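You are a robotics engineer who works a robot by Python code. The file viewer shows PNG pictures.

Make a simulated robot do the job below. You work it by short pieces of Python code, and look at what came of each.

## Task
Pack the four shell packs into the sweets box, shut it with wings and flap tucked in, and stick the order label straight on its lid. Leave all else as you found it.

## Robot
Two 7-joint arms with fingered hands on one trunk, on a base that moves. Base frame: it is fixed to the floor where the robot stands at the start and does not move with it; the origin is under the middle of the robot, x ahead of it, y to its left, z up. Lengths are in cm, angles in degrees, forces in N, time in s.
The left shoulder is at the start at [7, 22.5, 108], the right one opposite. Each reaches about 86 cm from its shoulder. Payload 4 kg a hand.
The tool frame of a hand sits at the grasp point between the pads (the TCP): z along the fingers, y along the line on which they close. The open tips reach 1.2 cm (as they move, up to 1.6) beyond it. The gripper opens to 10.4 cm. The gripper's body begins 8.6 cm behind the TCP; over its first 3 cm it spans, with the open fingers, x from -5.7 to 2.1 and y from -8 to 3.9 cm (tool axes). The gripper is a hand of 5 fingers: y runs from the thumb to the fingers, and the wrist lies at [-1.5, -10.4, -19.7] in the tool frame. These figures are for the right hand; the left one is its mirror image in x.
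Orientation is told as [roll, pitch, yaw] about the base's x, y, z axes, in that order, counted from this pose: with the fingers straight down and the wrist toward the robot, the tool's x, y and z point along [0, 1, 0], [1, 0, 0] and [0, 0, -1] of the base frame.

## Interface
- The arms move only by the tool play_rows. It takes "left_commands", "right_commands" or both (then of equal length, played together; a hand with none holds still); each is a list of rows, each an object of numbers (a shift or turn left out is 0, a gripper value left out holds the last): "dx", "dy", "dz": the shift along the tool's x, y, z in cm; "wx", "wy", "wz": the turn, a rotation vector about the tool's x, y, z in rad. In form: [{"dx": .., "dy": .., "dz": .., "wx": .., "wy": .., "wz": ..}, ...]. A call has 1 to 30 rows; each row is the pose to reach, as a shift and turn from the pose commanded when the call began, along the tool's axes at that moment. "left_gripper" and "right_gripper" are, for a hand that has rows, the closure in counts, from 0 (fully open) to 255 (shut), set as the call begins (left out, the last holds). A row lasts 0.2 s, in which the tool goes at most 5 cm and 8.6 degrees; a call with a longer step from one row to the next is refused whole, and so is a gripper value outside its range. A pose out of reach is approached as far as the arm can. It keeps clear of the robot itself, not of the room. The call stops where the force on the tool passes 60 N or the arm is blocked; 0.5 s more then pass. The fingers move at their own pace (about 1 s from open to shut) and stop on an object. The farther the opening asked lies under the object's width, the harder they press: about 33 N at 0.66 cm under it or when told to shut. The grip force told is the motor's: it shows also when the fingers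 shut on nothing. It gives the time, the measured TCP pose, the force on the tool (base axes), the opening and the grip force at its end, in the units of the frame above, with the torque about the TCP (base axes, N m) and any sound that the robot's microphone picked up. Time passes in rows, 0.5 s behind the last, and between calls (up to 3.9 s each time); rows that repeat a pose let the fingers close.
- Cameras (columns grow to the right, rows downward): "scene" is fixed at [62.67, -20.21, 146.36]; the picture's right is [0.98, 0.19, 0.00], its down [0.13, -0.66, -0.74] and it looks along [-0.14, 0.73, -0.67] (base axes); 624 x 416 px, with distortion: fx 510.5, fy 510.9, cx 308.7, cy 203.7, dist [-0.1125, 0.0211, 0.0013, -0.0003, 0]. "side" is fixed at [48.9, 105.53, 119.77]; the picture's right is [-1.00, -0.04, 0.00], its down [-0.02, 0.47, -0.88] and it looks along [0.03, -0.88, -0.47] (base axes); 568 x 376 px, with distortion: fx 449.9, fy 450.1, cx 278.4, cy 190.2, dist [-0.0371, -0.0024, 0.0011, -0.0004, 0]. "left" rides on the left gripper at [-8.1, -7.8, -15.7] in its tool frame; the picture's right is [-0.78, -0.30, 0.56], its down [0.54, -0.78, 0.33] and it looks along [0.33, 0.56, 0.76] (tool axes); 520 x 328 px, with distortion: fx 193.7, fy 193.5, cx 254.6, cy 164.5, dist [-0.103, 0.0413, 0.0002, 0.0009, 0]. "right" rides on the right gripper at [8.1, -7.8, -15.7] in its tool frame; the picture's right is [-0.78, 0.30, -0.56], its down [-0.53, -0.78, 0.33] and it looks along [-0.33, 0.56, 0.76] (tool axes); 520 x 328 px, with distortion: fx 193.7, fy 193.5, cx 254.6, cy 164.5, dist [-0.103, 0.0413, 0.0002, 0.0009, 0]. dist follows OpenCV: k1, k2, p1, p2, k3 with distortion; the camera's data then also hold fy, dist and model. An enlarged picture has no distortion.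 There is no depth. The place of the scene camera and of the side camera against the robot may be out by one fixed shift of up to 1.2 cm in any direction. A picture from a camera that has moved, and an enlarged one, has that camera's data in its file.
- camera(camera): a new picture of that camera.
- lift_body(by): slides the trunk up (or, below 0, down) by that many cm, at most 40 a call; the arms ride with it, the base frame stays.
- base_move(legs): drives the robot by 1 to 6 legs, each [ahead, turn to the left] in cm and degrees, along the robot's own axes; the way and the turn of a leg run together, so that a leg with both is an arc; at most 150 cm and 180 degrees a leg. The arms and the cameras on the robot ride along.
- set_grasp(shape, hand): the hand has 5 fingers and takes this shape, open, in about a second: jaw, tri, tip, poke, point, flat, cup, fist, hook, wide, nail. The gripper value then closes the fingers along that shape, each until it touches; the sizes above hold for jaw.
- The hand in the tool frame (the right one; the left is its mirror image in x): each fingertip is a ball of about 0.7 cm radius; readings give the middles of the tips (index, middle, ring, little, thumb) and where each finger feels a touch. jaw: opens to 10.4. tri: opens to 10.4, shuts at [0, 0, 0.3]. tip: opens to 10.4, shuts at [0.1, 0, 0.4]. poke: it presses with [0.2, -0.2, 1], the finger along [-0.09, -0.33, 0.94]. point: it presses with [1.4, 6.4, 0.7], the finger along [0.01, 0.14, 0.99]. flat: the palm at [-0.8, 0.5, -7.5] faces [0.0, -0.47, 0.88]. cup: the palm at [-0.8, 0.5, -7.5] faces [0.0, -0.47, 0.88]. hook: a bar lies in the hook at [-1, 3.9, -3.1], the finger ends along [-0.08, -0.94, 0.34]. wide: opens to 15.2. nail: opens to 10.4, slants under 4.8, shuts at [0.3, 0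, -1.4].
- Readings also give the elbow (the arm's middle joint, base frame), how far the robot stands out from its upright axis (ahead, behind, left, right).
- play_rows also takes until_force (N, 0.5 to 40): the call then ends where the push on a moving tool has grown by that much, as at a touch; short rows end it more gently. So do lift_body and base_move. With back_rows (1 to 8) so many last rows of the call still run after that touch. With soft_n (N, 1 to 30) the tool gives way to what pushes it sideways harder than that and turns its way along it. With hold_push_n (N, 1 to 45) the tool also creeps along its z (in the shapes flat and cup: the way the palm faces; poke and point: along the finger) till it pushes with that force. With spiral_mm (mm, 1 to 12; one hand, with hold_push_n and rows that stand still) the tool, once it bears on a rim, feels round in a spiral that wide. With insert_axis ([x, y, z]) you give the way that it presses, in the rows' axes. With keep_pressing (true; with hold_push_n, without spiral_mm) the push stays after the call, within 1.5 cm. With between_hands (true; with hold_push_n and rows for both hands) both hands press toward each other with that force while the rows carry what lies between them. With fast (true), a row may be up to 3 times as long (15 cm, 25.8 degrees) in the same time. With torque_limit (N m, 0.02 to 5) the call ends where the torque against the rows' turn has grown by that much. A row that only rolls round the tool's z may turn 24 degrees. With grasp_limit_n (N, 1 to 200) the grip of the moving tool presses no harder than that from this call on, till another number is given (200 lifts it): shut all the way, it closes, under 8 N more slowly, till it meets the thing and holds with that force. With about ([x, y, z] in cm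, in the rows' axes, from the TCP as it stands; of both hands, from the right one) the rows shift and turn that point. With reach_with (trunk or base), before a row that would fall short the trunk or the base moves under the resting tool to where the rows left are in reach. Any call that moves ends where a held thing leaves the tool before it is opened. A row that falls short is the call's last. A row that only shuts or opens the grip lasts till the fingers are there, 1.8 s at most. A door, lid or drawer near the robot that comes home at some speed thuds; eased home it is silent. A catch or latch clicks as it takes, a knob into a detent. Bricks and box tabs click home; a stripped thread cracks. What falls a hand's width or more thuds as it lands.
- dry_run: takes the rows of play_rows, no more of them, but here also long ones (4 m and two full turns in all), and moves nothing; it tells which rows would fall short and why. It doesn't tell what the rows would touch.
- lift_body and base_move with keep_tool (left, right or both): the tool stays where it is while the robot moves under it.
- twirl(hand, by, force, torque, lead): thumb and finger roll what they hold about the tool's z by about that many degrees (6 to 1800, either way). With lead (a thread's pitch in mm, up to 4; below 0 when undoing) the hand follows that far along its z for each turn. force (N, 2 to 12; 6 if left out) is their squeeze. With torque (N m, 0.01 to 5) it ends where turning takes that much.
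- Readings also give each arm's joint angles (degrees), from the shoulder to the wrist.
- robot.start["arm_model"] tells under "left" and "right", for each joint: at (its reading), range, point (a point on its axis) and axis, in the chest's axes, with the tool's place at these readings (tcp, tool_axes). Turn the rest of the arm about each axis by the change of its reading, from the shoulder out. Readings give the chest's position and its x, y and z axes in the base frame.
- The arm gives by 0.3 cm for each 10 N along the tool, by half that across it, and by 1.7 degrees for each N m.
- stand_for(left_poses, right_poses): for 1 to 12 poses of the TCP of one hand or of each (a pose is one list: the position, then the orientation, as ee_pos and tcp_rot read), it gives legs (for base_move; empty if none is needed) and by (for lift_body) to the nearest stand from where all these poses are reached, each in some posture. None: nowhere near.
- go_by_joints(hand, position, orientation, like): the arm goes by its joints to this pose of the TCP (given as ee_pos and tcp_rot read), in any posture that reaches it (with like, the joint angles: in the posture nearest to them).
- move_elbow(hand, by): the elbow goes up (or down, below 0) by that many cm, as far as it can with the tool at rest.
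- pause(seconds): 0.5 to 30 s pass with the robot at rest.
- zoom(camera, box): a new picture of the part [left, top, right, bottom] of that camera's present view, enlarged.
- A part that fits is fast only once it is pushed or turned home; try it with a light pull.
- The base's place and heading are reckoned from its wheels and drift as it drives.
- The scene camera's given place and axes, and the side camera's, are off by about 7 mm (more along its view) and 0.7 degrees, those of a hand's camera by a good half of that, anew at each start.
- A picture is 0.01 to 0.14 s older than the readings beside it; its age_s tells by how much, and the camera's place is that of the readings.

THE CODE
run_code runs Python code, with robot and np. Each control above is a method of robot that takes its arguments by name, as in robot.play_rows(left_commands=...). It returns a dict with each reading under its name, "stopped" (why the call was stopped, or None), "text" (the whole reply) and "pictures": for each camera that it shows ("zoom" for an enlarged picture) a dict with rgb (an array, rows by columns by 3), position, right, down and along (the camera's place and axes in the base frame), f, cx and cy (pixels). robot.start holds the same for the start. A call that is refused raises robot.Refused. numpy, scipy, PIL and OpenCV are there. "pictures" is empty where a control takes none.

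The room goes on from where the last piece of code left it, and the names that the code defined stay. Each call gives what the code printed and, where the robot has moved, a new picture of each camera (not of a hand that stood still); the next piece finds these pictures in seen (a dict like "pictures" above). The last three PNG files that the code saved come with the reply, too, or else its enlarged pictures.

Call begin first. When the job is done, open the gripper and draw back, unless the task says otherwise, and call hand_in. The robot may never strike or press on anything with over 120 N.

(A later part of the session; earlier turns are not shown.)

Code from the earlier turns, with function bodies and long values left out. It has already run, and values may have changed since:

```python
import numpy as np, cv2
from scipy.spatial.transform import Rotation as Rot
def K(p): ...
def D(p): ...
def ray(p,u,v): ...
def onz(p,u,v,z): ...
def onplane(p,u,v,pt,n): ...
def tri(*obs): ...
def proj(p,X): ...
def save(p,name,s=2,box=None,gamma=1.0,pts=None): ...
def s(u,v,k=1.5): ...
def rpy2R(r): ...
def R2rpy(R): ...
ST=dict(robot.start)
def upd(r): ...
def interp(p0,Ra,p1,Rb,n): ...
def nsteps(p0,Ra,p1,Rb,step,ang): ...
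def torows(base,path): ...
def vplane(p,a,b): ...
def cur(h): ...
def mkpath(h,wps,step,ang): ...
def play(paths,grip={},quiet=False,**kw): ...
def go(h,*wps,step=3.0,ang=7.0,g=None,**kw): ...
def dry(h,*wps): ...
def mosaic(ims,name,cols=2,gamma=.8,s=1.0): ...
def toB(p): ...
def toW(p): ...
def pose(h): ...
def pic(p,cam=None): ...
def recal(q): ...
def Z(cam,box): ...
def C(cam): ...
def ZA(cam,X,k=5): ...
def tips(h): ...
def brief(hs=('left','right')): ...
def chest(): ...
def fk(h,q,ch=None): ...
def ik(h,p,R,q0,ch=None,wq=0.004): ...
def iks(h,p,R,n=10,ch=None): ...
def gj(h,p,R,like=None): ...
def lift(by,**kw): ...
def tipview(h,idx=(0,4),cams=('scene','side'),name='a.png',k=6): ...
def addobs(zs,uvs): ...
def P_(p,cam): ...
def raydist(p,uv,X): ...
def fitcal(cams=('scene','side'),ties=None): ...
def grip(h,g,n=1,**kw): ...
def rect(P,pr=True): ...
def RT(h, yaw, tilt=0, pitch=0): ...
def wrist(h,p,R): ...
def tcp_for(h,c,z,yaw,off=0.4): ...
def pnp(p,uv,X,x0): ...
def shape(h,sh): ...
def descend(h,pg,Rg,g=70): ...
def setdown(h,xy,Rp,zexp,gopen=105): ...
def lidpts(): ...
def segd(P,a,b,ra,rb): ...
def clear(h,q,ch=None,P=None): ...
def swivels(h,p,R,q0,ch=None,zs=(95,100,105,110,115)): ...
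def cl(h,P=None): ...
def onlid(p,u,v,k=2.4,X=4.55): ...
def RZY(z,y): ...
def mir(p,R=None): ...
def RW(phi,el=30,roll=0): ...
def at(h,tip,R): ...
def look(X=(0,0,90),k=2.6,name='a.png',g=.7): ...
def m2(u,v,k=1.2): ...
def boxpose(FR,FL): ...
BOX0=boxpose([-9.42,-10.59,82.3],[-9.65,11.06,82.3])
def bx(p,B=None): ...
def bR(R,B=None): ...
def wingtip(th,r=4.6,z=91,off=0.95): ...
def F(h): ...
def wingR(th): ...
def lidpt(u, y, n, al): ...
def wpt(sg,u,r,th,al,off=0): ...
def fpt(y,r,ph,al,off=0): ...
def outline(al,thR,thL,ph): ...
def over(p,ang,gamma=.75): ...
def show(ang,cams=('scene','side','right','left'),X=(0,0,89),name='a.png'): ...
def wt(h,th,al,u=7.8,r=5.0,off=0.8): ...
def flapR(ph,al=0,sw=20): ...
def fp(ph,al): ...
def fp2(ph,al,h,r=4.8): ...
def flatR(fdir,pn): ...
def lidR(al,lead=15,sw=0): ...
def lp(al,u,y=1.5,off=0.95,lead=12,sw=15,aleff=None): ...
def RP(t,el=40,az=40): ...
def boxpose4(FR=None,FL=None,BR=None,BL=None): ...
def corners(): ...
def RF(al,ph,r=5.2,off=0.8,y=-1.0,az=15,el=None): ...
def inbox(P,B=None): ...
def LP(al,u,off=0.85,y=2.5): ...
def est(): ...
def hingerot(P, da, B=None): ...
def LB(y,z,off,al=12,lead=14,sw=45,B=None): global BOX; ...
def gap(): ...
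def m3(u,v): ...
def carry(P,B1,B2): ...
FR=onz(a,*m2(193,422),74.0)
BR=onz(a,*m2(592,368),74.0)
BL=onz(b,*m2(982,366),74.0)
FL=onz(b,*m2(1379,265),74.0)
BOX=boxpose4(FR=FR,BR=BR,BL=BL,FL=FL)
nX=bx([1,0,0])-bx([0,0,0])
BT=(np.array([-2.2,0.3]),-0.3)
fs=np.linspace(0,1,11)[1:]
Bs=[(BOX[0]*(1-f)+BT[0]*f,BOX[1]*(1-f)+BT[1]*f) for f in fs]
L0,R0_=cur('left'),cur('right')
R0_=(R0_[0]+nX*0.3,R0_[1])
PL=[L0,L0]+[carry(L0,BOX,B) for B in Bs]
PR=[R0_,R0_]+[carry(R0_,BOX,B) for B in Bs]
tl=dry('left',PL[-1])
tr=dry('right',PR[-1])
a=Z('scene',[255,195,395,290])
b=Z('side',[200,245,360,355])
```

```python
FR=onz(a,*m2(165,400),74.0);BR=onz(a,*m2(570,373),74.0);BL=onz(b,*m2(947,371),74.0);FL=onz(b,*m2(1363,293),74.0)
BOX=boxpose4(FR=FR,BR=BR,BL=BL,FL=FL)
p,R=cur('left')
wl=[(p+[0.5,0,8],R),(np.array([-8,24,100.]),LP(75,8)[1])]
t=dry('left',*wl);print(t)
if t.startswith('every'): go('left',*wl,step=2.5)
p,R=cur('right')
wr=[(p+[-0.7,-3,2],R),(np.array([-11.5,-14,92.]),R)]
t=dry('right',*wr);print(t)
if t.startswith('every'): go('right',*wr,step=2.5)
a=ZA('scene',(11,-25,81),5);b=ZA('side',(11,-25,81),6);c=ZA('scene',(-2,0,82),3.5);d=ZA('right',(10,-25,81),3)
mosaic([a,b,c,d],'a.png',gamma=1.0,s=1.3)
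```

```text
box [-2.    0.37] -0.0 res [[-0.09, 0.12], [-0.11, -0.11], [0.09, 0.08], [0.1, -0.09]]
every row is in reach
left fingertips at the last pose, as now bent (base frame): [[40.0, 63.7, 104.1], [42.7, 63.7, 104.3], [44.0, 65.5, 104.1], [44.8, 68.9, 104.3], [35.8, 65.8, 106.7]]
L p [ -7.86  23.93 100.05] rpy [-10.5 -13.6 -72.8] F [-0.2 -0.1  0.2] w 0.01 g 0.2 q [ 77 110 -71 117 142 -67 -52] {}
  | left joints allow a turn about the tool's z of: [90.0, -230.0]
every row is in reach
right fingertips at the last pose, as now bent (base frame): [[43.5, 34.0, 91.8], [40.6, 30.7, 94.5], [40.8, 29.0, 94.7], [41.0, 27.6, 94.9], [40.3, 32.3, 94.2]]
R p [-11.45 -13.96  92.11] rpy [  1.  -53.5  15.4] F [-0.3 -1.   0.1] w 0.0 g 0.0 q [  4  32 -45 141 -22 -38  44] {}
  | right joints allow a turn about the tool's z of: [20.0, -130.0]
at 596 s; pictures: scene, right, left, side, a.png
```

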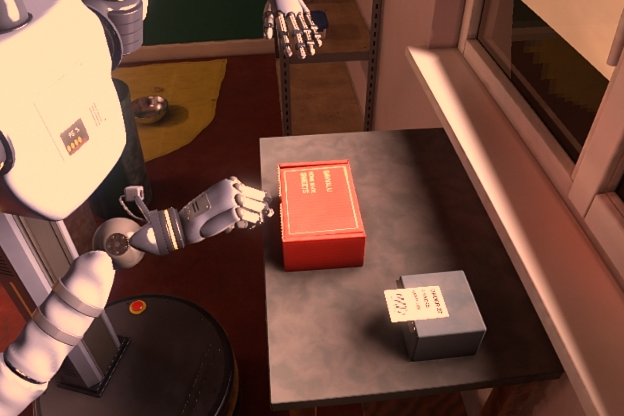

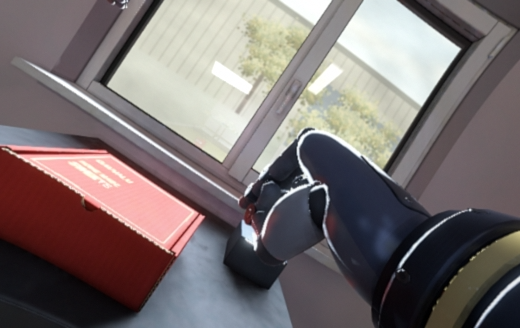

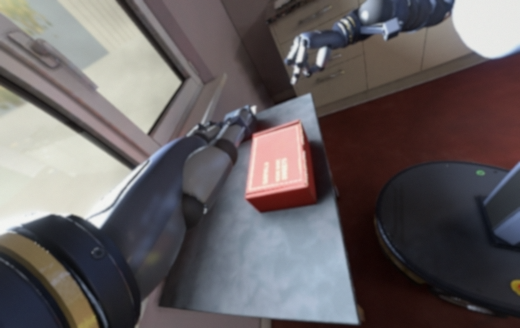

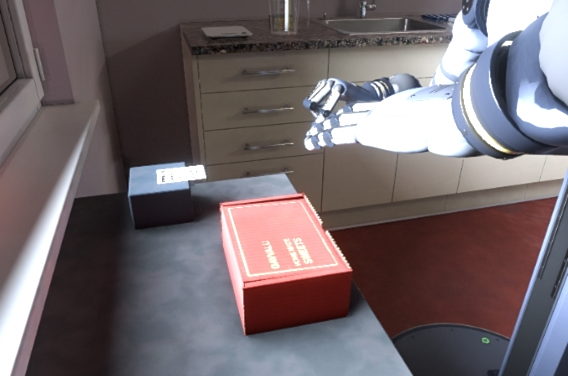

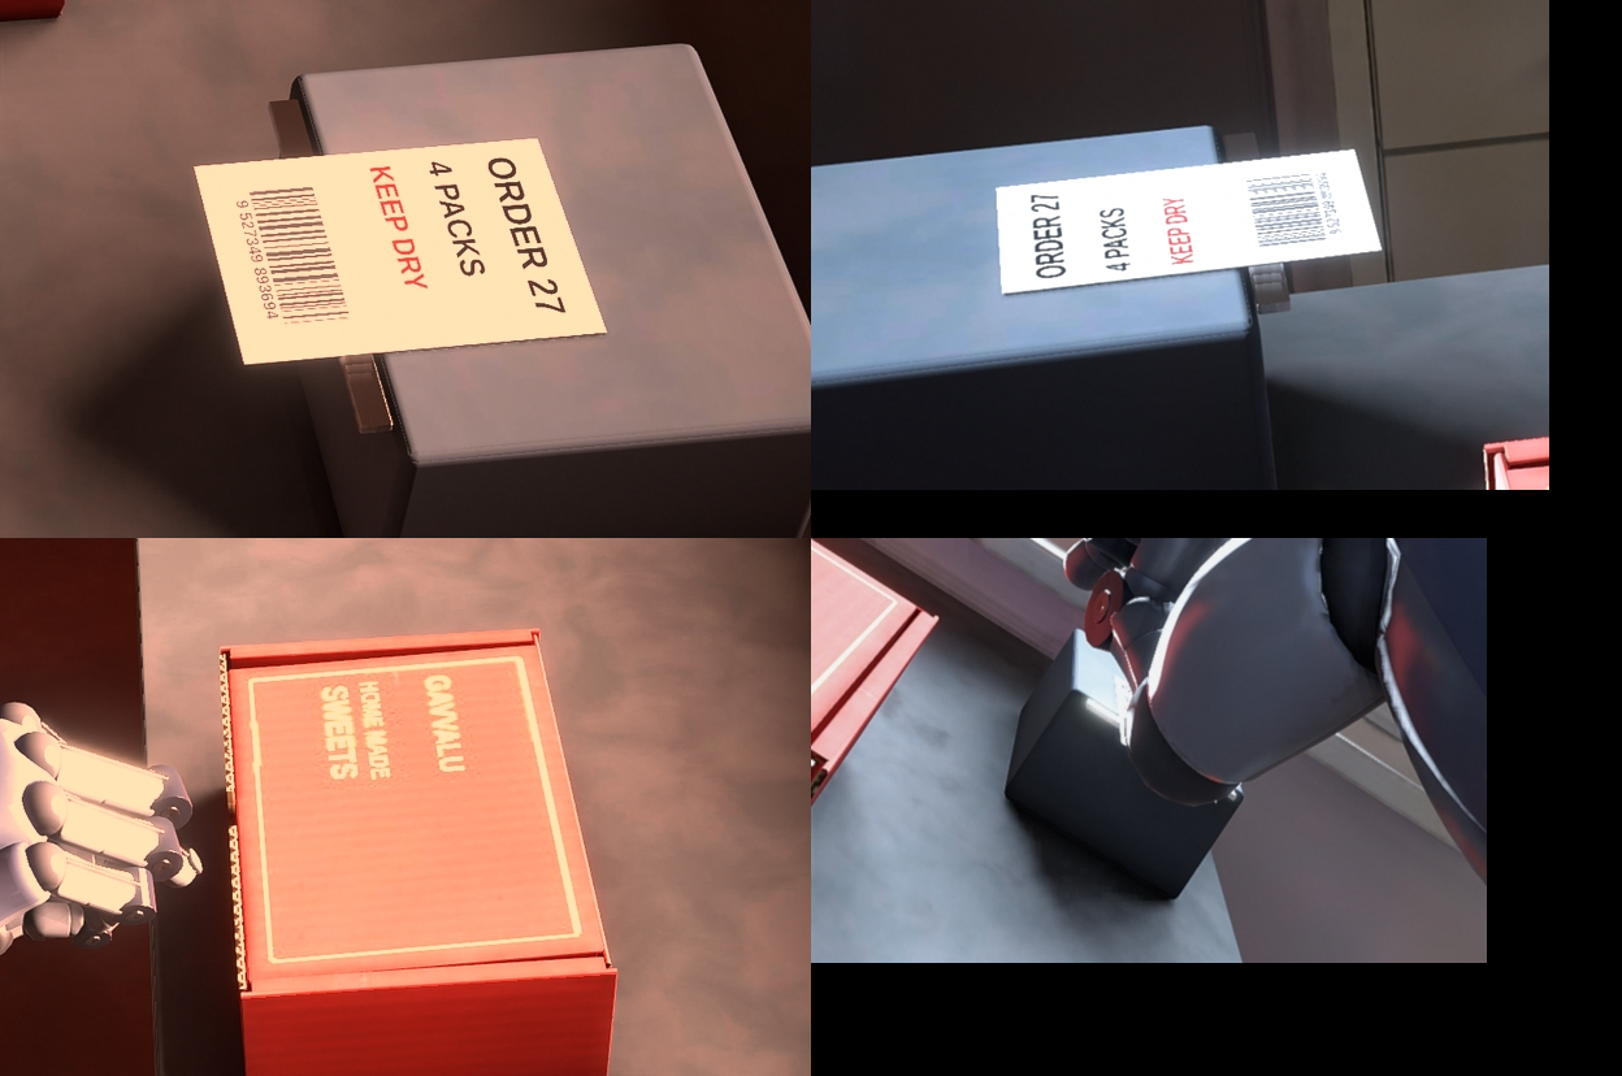

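```python
W_,H_=624,416
def ma(u,v,k=1.3): 
    u,v=s(u,v,k);return (u-W_ if u>W_ else u, v-a['rgb'].shape[0] if v>a['rgb'].shape[0] else v)
prs={'nearL':((194,167),(1382,250)),'nearR':((244,364),(1355,149)),'farR':((607,332),(996,188)),'farL':((538,138),(1002,292)),'plateL':((269,102),(1290,310)),'plateR':((359,433),(1255,133))}
for k,(u1,u2) in prs.items():
    print(k,tri((a,*ma(*u1)),(b,*ma(*u2))) if True else None, onz(a,*ma(*u1),81.7).round(2))
for k,uv in {'bFL':(252,680),'bBL':(520,660),'bBR':(579,933),'bFR':(271,961),'Uend':(452,774),'Send':(345,780),'Eend':(380,779)}.items():
    print(k,inbox(onz(c,*ma(*uv),82.2)).round(2))
```

```text
nearL (array([  6.3 , -22.03,  81.67]), [0.01, 0.01]) [  6.28 -22.05  81.7 ]
nearR (array([  6.35, -28.02,  81.7 ]), [0.0, 0.0]) [  6.35 -28.02  81.7 ]
farR (array([ 15.37, -27.9 ,  81.69]), [0.01, 0.01]) [ 15.38 -27.9   81.7 ]
farL (array([ 15.3 , -21.92,  81.7 ]), [0.01, 0.01]) [ 15.31 -21.92  81.7 ]
plateL (array([  8.72, -19.9 ,  81.4 ]), [0.0, 0.0]) [  8.64 -20.14  81.7 ]
plateR (array([  8.75, -30.06,  81.52]), [0.02, 0.02]) [  8.68 -30.17  81.7 ]
bFL [-5.97  8.54 82.2 ]
bBL [ 6.15  8.86 82.2 ]
bBR [ 6.15 -8.48 82.2 ]
bFR [-6.08 -8.92 82.2 ]
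Uend [ 2.22  1.42 82.2 ]
Send [-2.36  1.45 82.2 ]
Eend [-0.87  1.38 82.2 ]
at 596 s; pictures: none, as the robot has not moved
```

```python
def RH(el,az=0.7,roll=0):
    z=np.array([np.cos(np.radians(az))*np.cos(np.radians(el)),np.sin(np.radians(az))*np.cos(np.radians(el)),-np.sin(np.radians(el))])
    return RZY(z,[0,0,1])@Rot.from_euler('z',roll,degrees=True).as_matrix()
print(RH(25).round(2))
for el in (22,30):
    wps=[(np.array([-3,-25,88.]),RH(el)),(np.array([3,-25,82.5]),RH(el)),(np.array([7.4,-25,81.7]),RH(el)),(np.array([-2,-25,88.]),RH(el)),(np.array([-5,-3.2,90.]),RH(el)),(np.array([-5,-3.2,85.]),RH(el)),(np.array([-10,-3.2,86.]),RH(el))]
    print(el,dry('right',*wps))
    for w in wps[2::3]: print(iks('right',w[0],w[1],6))
```

```text
[[-0.01  0.42  0.91]
 [ 1.    0.01  0.01]
 [-0.    0.91 -0.42]]
22 every row is in reach
right fingertips at the last pose, as now bent (base frame): [[42.0, 44.8, 85.9], [37.8, 42.3, 87.4], [37.5, 40.5, 87.5], [37.2, 39.2, 87.5], [37.9, 43.9, 87.3]]
   right [ 38  31 -76  89 -80 -49 126] margin 46 elbow [-39. -45.  89.]
   right [  9   7 -24  89  35  12 -25] margin 30 elbow [-46. -30.  79.]
[(array([ 37.92,  31.07, -75.53,  88.55, -80.05, -48.72, 126.19]), 45.8110124106864), (array([  8.97,   7.42, -24.36,  88.54,  34.7 ,  12.41, -25.12]), 30.41981437766445)]
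   right [  4   6 -63 105 -94 -44  89] margin 29 elbow [-49. -27.  79.]
   right [-25 -21 -32 105 164 -13 165] margin 0 elbow [-58.  -8.  83.]
[(array([  3.93,   6.26, -62.69, 105.  , -93.61, -44.13,  89.33]), 29.26258669986443), (array([-25.36, -21.5 , -31.71, 105.  , 163.94, -13.49, 165.09]), 0.05785126659822026)]
30 every row is in reach
right fingertips at the last pose, as now bent (base frame): [[41.9, 44.8, 85.8], [38.0, 42.3, 88.1], [37.7, 40.6, 88.2], [37.5, 39.2, 88.3], [38.1, 43.9, 87.9]]
   right [ 38  33 -72  94 -65 -43 112] margin 50 elbow [-39. -45.  89.]
   right [ 14  17 -35  94 -72 -16  92] margin 40 elbow [-45. -35.  81.]
[(array([ 37.63,  32.59, -71.87,  94.09, -65.21, -42.6 , 112.5 ]), 49.90959290351553), (array([ 14.43,  16.74, -35.23,  94.09, -71.65, -16.26,  91.72]), 39.744437299702426)]
   right [ 10   8 -68 110 -74 -52  75] margin 31 elbow [-46. -29.  79.]
[(array([  9.97,   8.12, -67.64, 109.95, -73.58, -51.74,  75.27]), 31.116031567303146)]
at 596 s; pictures: scene, side
```

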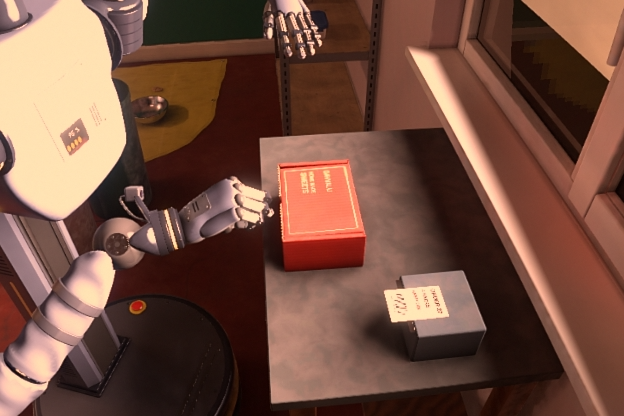

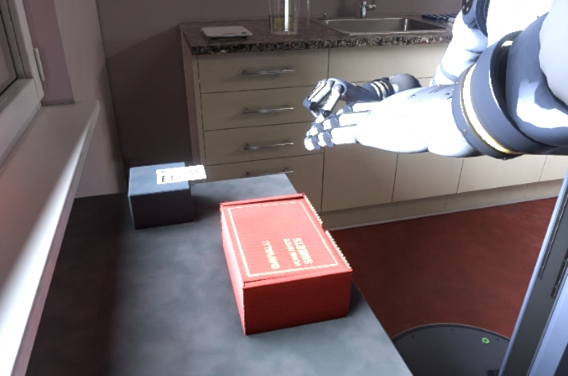

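```python
go('right',(np.array([0,-25,95.]),RH(22)),step=2.5)
ims=[]
for sh in ('tip','tri'):
    shape('right',sh)
    for g in (190,225,245,255):
        grip('right',g,n=6,grasp_limit_n=5,quiet=True)
        print(sh,g,ST['right_width'],ST['right_grip_force'],ST['right_fingertips'])
    ims+=[ZA('side',(-4,-25,95),5),ZA('scene',(-4,-25,95),3)]
mosaic(ims,'a.png',gamma=.9,s=1.3)
```

```text
R p [  0.19 -25.05  95.14] rpy [  0.1 -68.1   1.1] F [-0.2 -0.1 -0.3] w 0.0 g 0.0 q [  7  19 -27 121 -35 -20  52] {}
  | right joints allow a turn about the tool's z of: [30.0, -120.0]
tip 190 2.57 0.1 [[-0.05, 2.0, 0.39], [-0.9, -0.37, -4.72], [-2.54, -0.7, -5.5], [-3.59, -0.84, -6.25], [-0.04, -2.18, 0.32]]
tip 225 1.28 0.0 [[0.08, 1.29, 0.39], [-0.9, -0.37, -4.72], [-2.54, -0.7, -5.5], [-3.62, -0.84, -6.17], [0.0, -1.45, 0.32]]
tip 245 0.48 0.0 [[0.14, 0.92, 0.39], [-0.9, -0.37, -4.72], [-2.54, -0.7, -5.5], [-3.67, -0.81, -6.19], [0.0, -0.99, 0.28]]
tip 255 0.0 4.9 [[0.14, 0.5, 0.41], [-0.93, -0.29, -5.67], [-2.51, -0.5, -6.42], [-3.77, -0.66, -6.82], [0.0, -0.46, 0.37]]
tri 190 2.48 0.1 [[0.91, 2.04, 0.49], [-0.79, 2.03, 0.37], [-2.48, -0.64, -5.43], [-3.63, -0.98, -6.14], [0.01, -2.13, 0.29]]
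tri 225 1.15 0.0 [[0.92, 1.33, 0.44], [-0.93, 1.4, 0.34], [-2.57, -0.7, -5.56], [-3.66, -0.74, -6.18], [-0.03, -1.37, 0.33]]
tri 245 0.43 0.0 [[0.84, 0.79, 0.5], [-0.87, 0.89, 0.36], [-2.56, -0.69, -5.49], [-3.57, -0.95, -6.17], [-0.06, -1.03, 0.35]]
tri 255 0.02 5.1 [[0.86, 0.28, 0.36], [-0.88, 0.38, 0.47], [-2.48, -0.5, -6.39], [-3.67, -0.64, -7.0], [-0.03, -0.38, 0.36]]
at 616 s; pictures: scene, right, side, a.png
```

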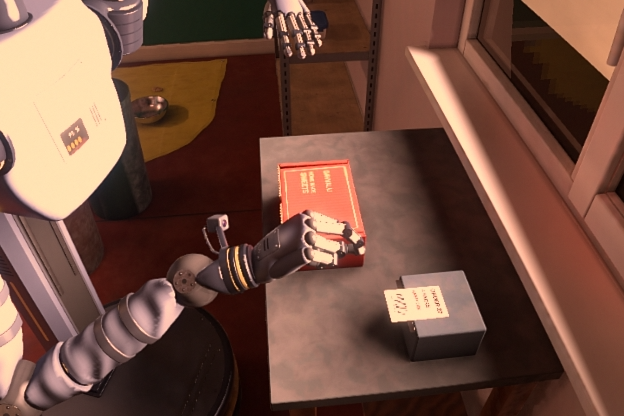

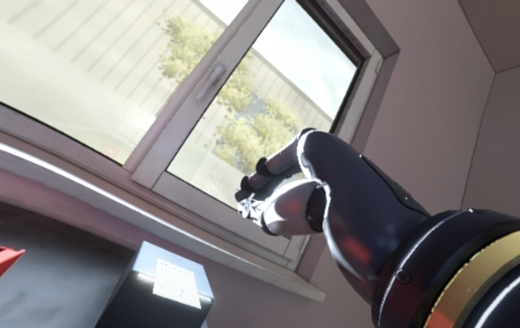

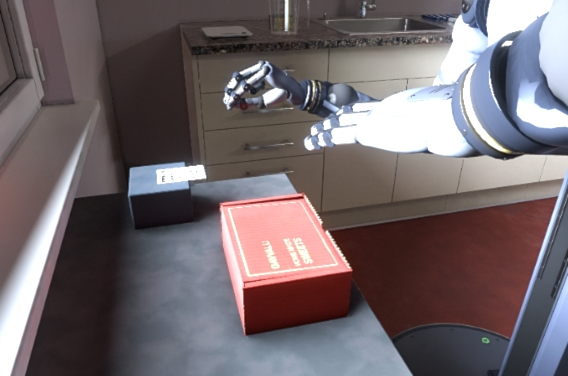

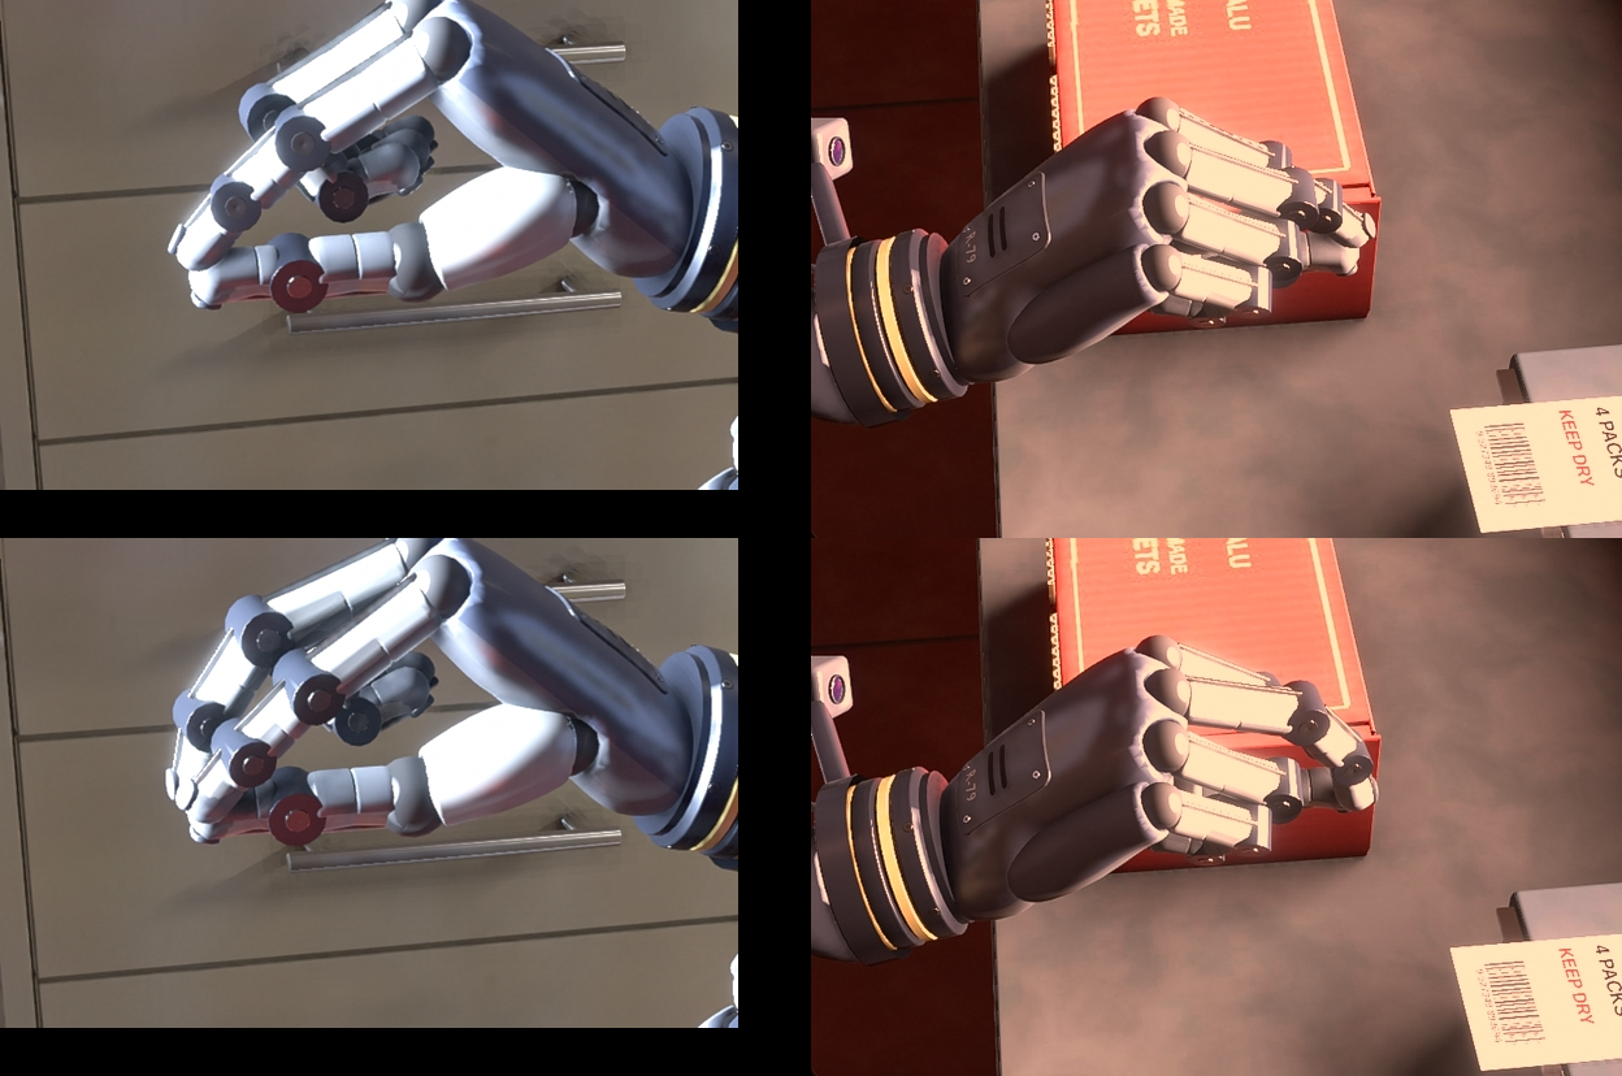

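```python
grip('right',190,n=5,quiet=True)
RL_=RH(20,0.7)
def pin(P,R): return (np.array(P,float)-R@np.array([0,0,0.38]),R)
wps=[pin((2.5,-25.05,86),RL_),pin((3.5,-25.05,81.7),RL_)]
t=dry('right',*wps,pin((7.6,-25.0,81.7),RL_));print(t)
if t.startswith('every'):
    go('right',wps[0],step=2.0)
    go('right',wps[1],step=0.6,until_force=4)
    print(tips('right'))
a=ZA('side',(0,-25,80),3.5);b=ZA('scene',(0,-25,80),2.5);c=ZA('right',(7,-25,81.7),3);d=ZA('side',(6,-25,81.7),6)
mosaic([a,b,c,d],'a.png',gamma=.8,s=1.3)
```

```text
every row is in reach
right fingertips at the last pose, as now bent (base frame): [[65.4, 29.8, 83.6], [65.9, 28.2, 83.6], [60.1, 24.5, 83.0], [59.9, 23.3, 83.2], [64.2, 28.5, 79.8]]
R p [  2.37 -24.8   86.19] rpy [  0.1 -70.2   0.7] F [-1.  -0.  -0.6] w 2.58 g 0.1 q [ -2   0 -13 104 -46   7  48] {}
  | right joints allow a turn about the tool's z of: [10.0, -130.0]
R p [  3.17 -25.    81.84] rpy [  0.2 -70.1   0.7] F [-0.3 -0.1 -0.9] w 2.58 g 0.0 q [ -2  -3 -10  95 -35  16  34] {}
  | right joints allow a turn about the tool's z of: [10.0, -90.0]
[[  4.19 -24.12  83.56]
 [  4.21 -25.83  83.51]
 [ -2.32 -27.63  83.04]
 [ -2.95 -28.64  83.24]
 [  2.78 -24.98  79.73]]
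at 622 s; pictures: scene, right, side, a.png
```

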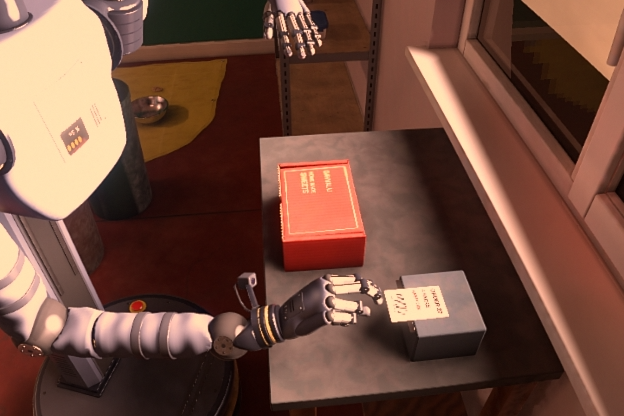

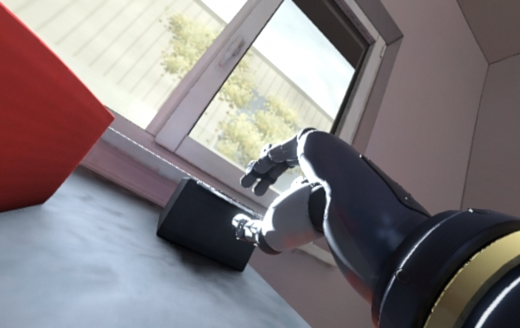

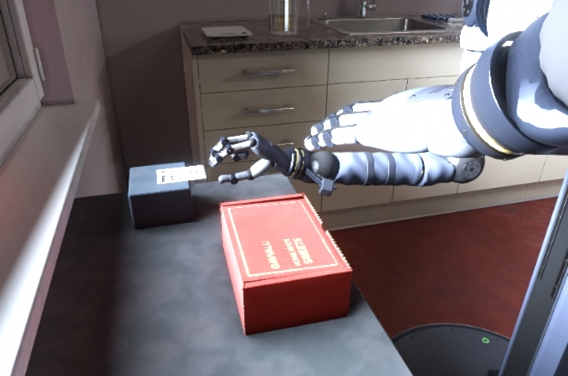

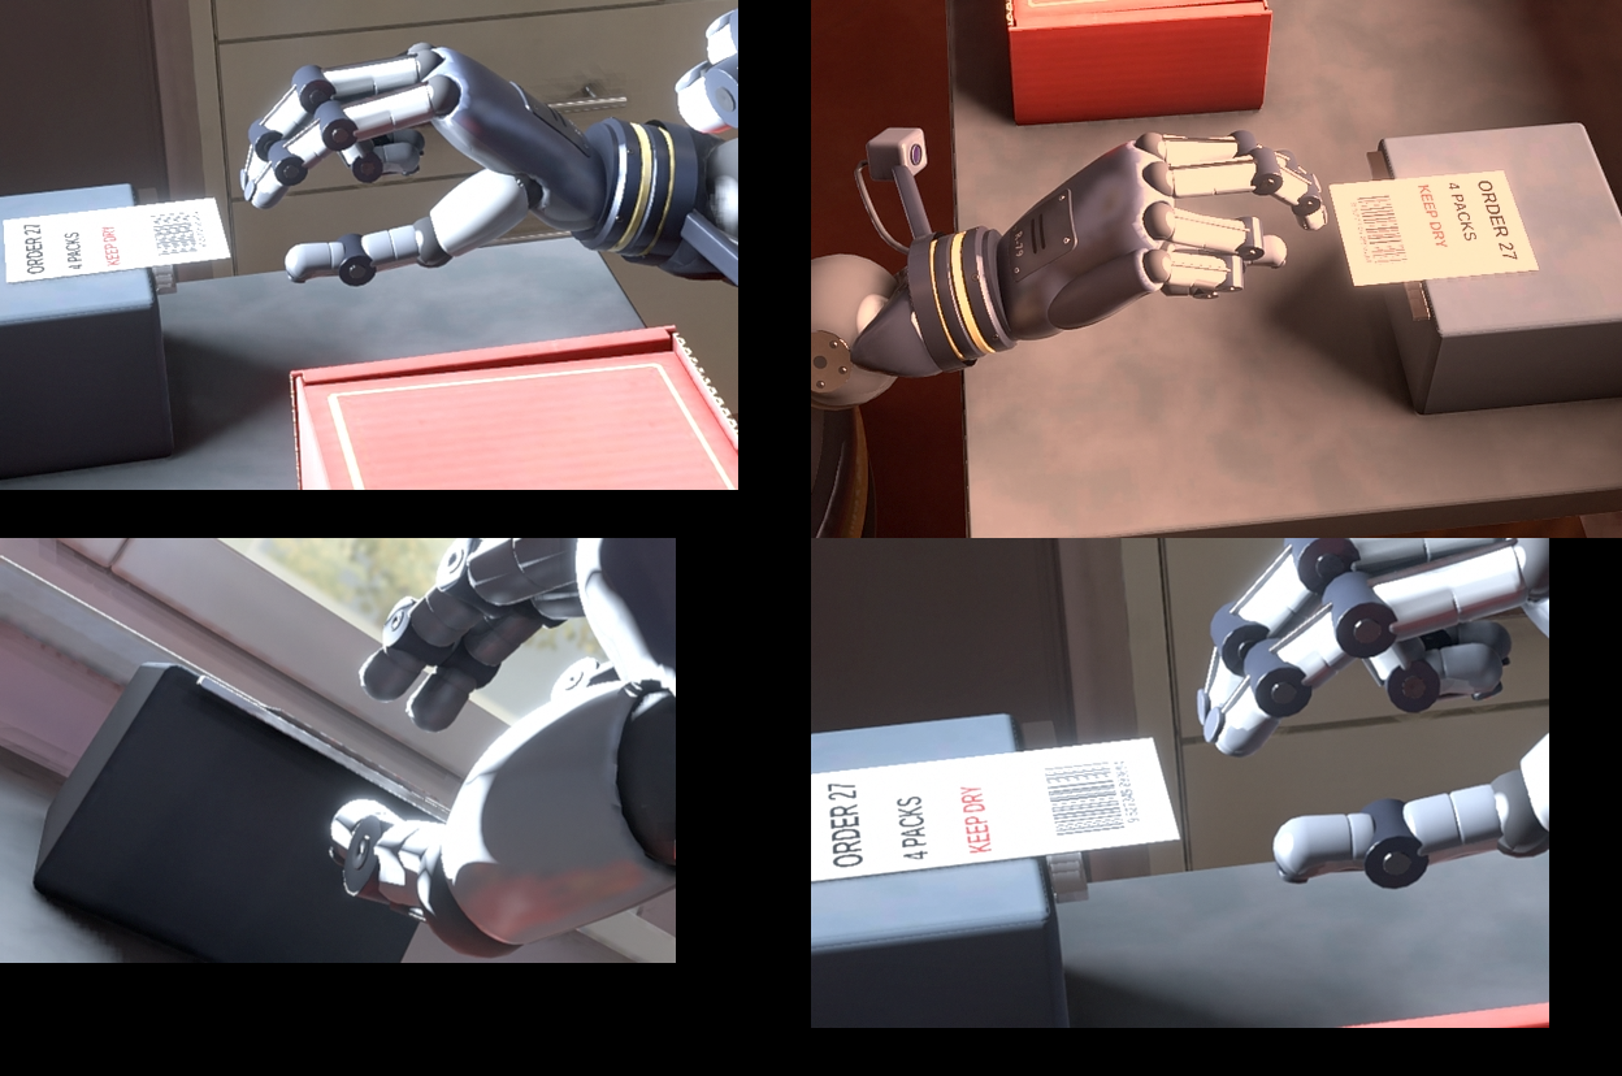

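```python
go('right',pin((7.65,-25.0,81.68),RL_),step=0.4,until_force=3)
grip('right',228,n=4)
T=tips('right');print(T)
a=ZA('side',(7,-25,81.7),6);b=ZA('scene',(7,-25,81.7),5);c=ZA('right',(7,-25,81.7),4)
def dots(p,P,r=0.8):
    im=np.array(p['rgb']).copy()
    for X in P:
        u,v=proj(p,X)[0];d=(X-p['position'])@p['along'];cv2.circle(im,(int(round(u)),int(round(v))),int(round(p['f']*r/d)),(0,255,0),1)
    return im
mosaic([dots(x,T[[0,1,4]]) for x in (a,b,c)],'a.png',gamma=.8,s=1.3)
```

```text
R p [  7.49 -24.88  81.86] rpy [  0.1 -70.    0.7] F [1.2 0.1 1. ] w 2.58 g 0.1 q [  6  -2 -14  87 -18  14  19] {}
  | right joints allow a turn about the tool's z of: [10.0, -140.0]
R p [  7.5  -24.89  81.87] rpy [  0.2 -70.1   0.6] F [-0.1  1.4  0. ] w 1.05 g 0.1 q [  6  -2 -14  87 -18  14  19] {}
  | right joints allow a turn about the tool's z of: [10.0, -140.0]
[[  8.36 -23.95  82.93]
 [  8.29 -25.7   83.01]
 [  2.13 -27.52  83.06]
 [  1.37 -28.53  83.27]
 [  7.33 -24.85  80.4 ]]
at 626 s; pictures: scene, right, side, a.png
```

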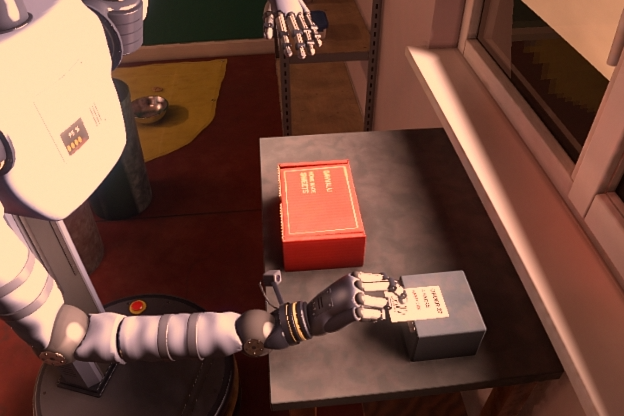

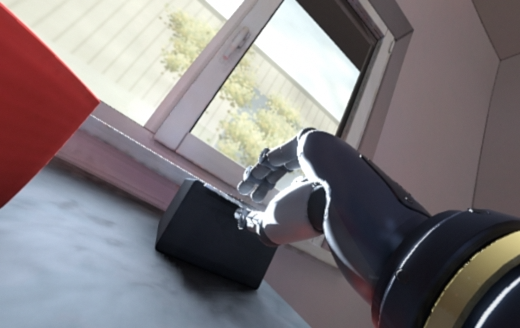

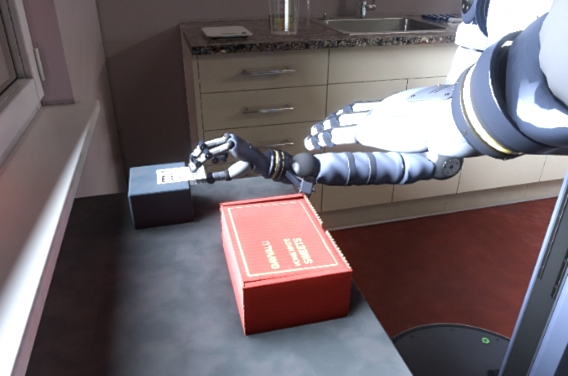

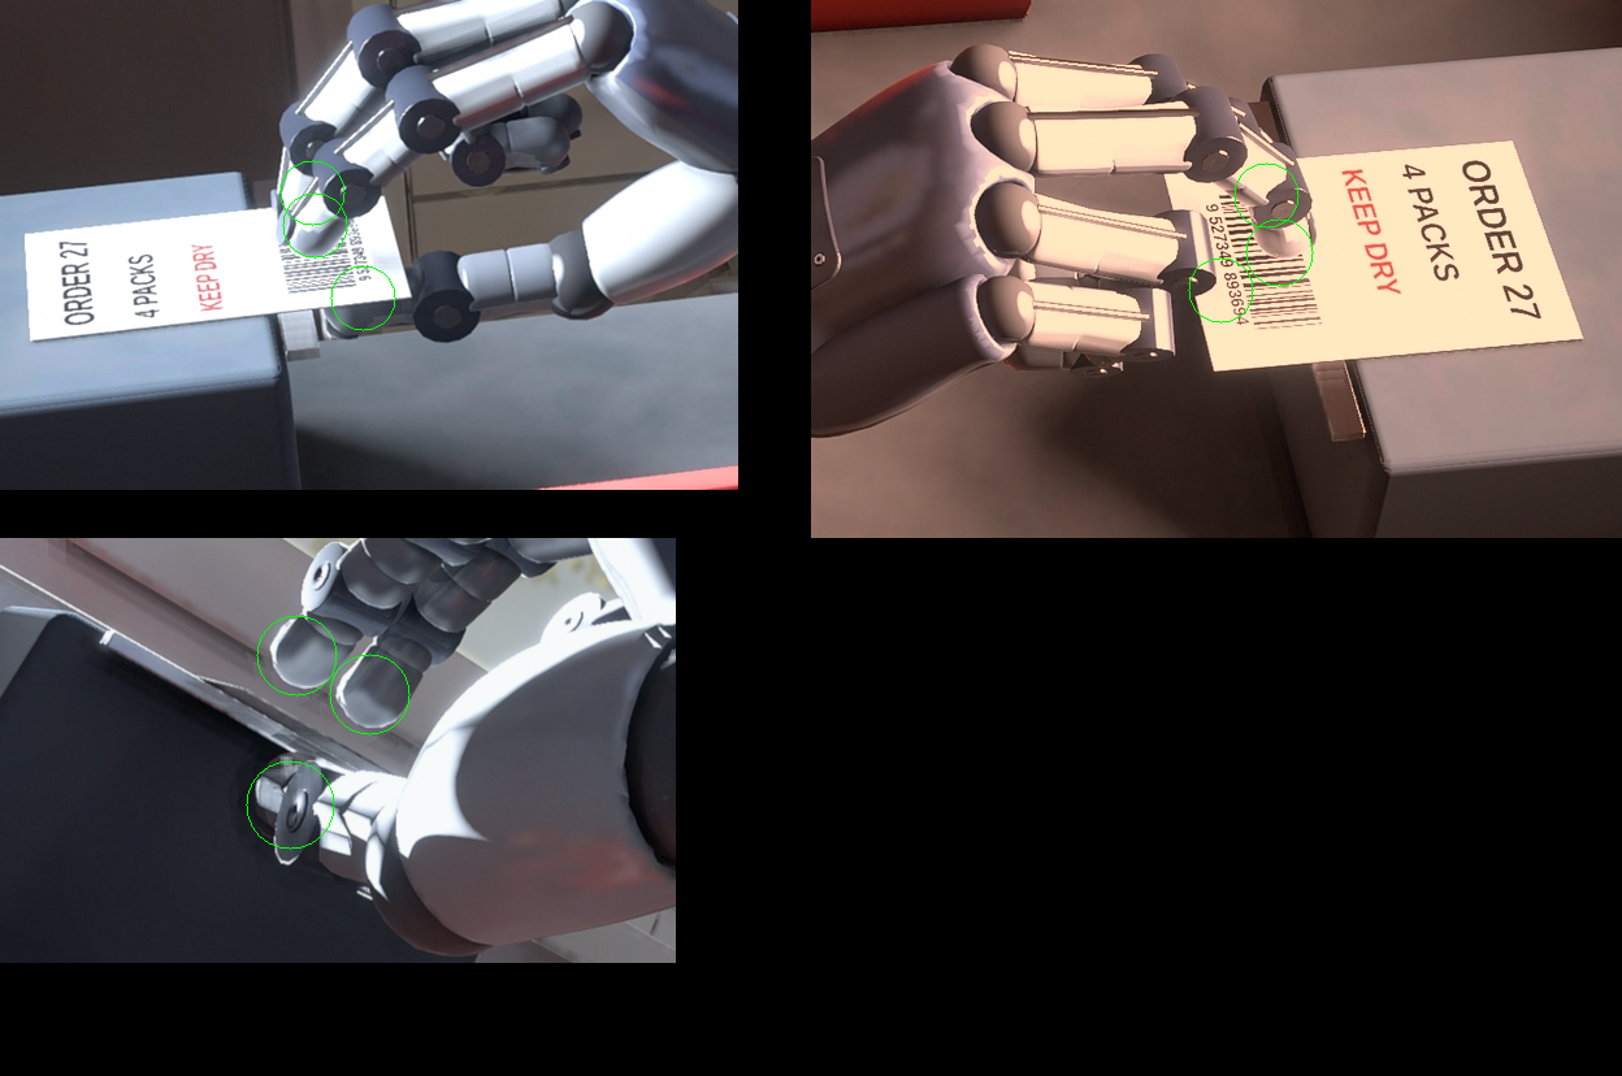

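```python
p,R=cur('right');go('right',(p+[-0.2,-0.08,0],R),step=0.1,quiet=True)
grip('right',243,n=4,grasp_limit_n=6)
grip('right',255,n=8,grasp_limit_n=6)
T=tips('right');print(T)
a=ZA('side',(9,-25,81.7),6);b=ZA('scene',(9,-25,81.7),5);c=ZA('right',(7,-25,81.7),4)
mosaic([a,b,c],'a.png',gamma=.8,s=1.3)
```

```text
R p [  7.33 -25.06  81.96] rpy [  0.2 -70.1   0.6] F [ 0.7 -0.   0. ] w 0.96 g 6.2 q [  6  -1 -14  88 -18  14  20] {'right_touch': [[0.84, 0.45, 0.36], [-0.93, 0.41, 0.42], None, None, [-0.05, 0.12, -0.15]]}
  | right joints allow a turn about the tool's z of: [10.0, -140.0]
R p [  7.33 -25.06  81.96] rpy [  0.2 -70.1   0.6] F [-0.7  0.1 -0.4] w 0.51 g 6.1 q [  6  -1 -14  88 -18  14  20] {'right_touch': [[0.83, 0.31, 0.53], [-0.76, 0.28, 0.43], None, None, [0.05, 0.01, 0.02]]}
  | right joints allow a turn about the tool's z of: [10.0, -140.0]
[[  7.93 -24.27  82.69]
 [  7.87 -25.9   82.76]
 [  1.09 -27.59  83.83]
 [  0.58 -28.83  83.78]
 [  7.34 -24.95  81.36]]
at 631 s; pictures: scene, right, side, a.png
```

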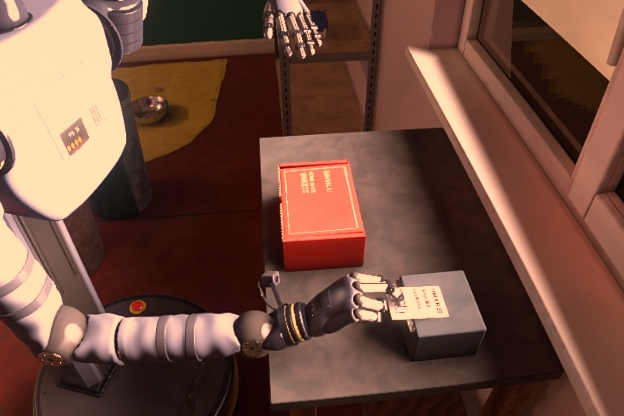

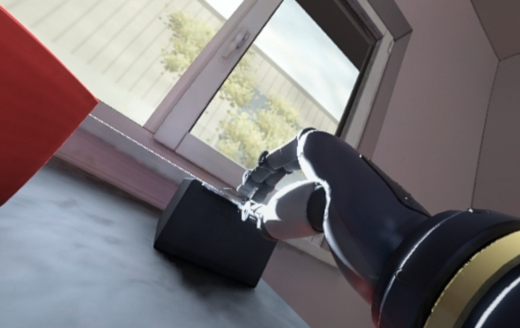

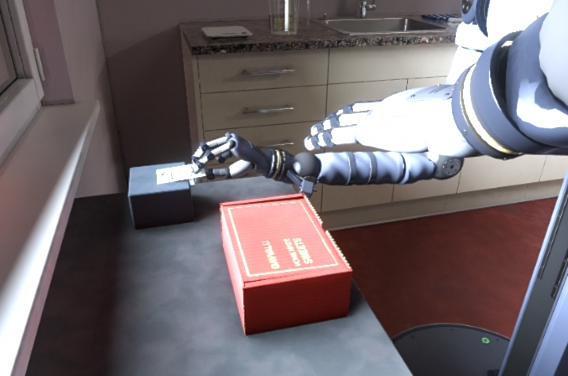

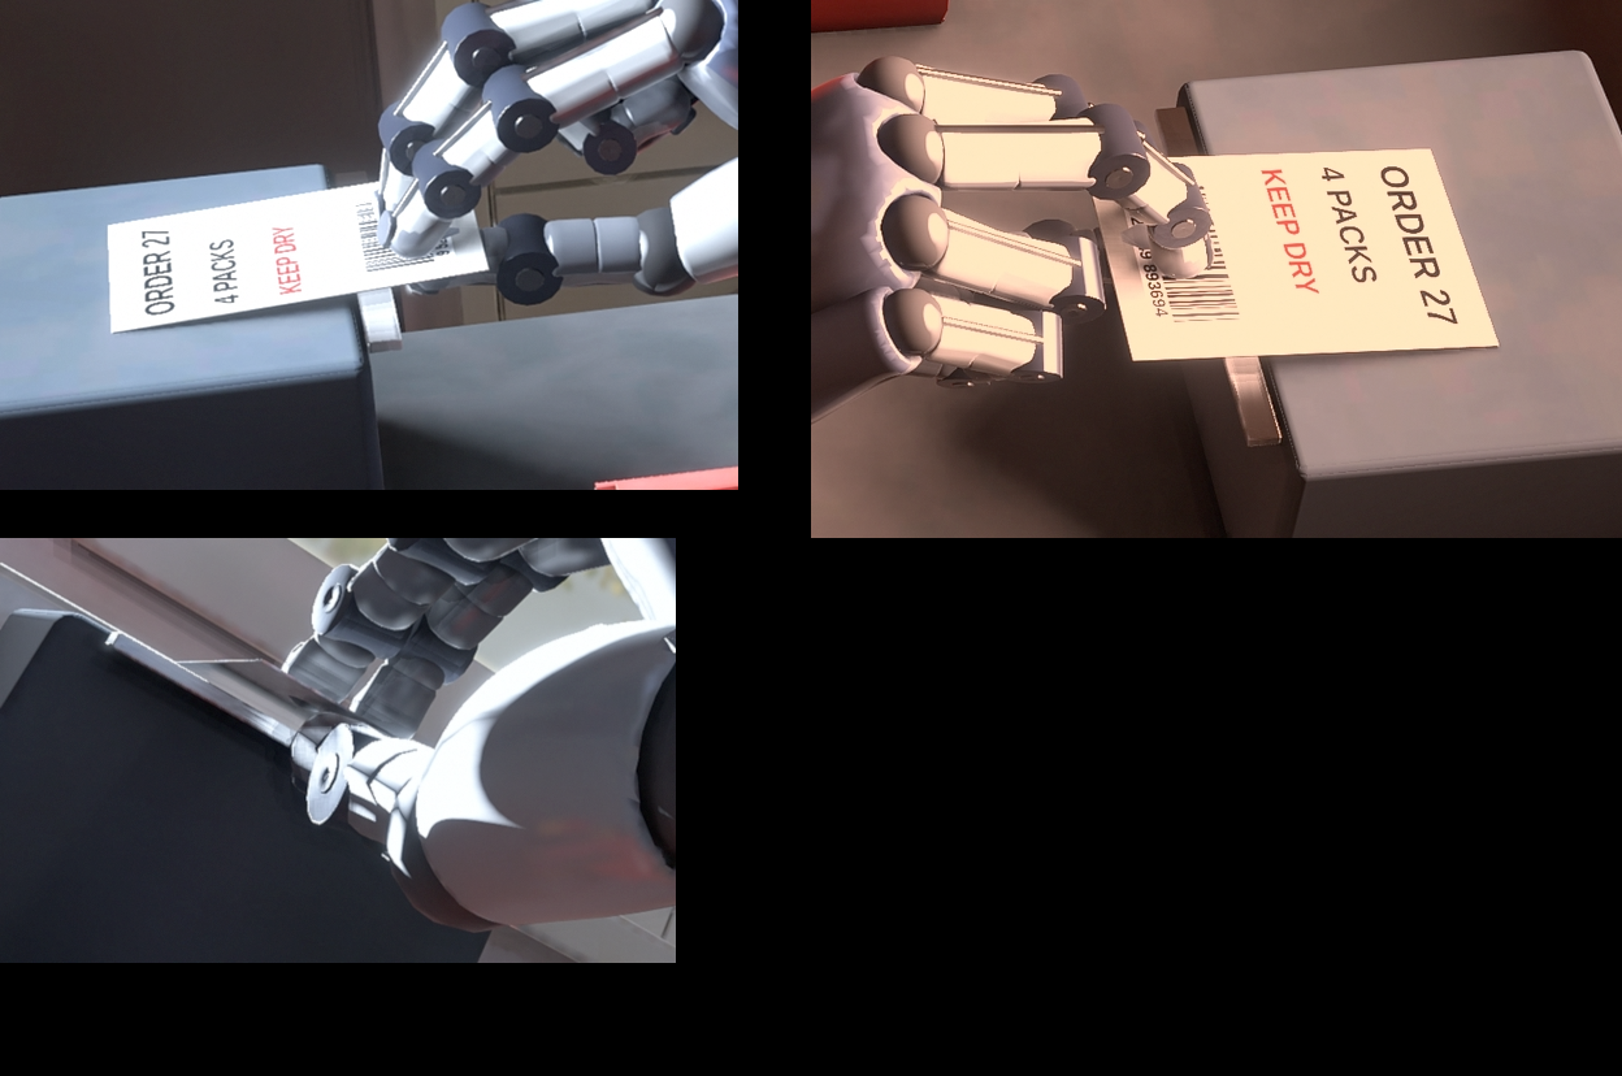

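```python
p,R=cur('right');go('right',(p+[-1.5,0,1.0],R),step=0.15,until_force=5)
T=tips('right');print(T)
a=ZA('side',(9,-25,81.7),6);b=ZA('scene',(9,-25,81.7),5);c=ZA('right',(7,-25,81.7),4)
mosaic([a,b,c],'a.png',gamma=.8,s=1.3)
```

```text
R p [  5.59 -25.04  82.92] rpy [  0.2 -70.1   0.6] F [0.4 0.8 1.3] w 0.42 g 6.3 q [  3   0 -15  93 -18  12  20] {'right_touch': [[0.82, 0.33, 0.44], [-0.91, 0.25, 0.39], None, None, [-0.01, 0.15, 0.06]]}
  | right joints allow a turn about the tool's z of: [10.0, -130.0]
[[  6.19 -24.25  83.65]
 [  6.15 -25.86  83.67]
 [ -0.64 -27.57  84.79]
 [ -1.16 -28.82  84.74]
 [  5.62 -25.02  82.36]]
at 634 s; pictures: scene, right, side, a.png
```

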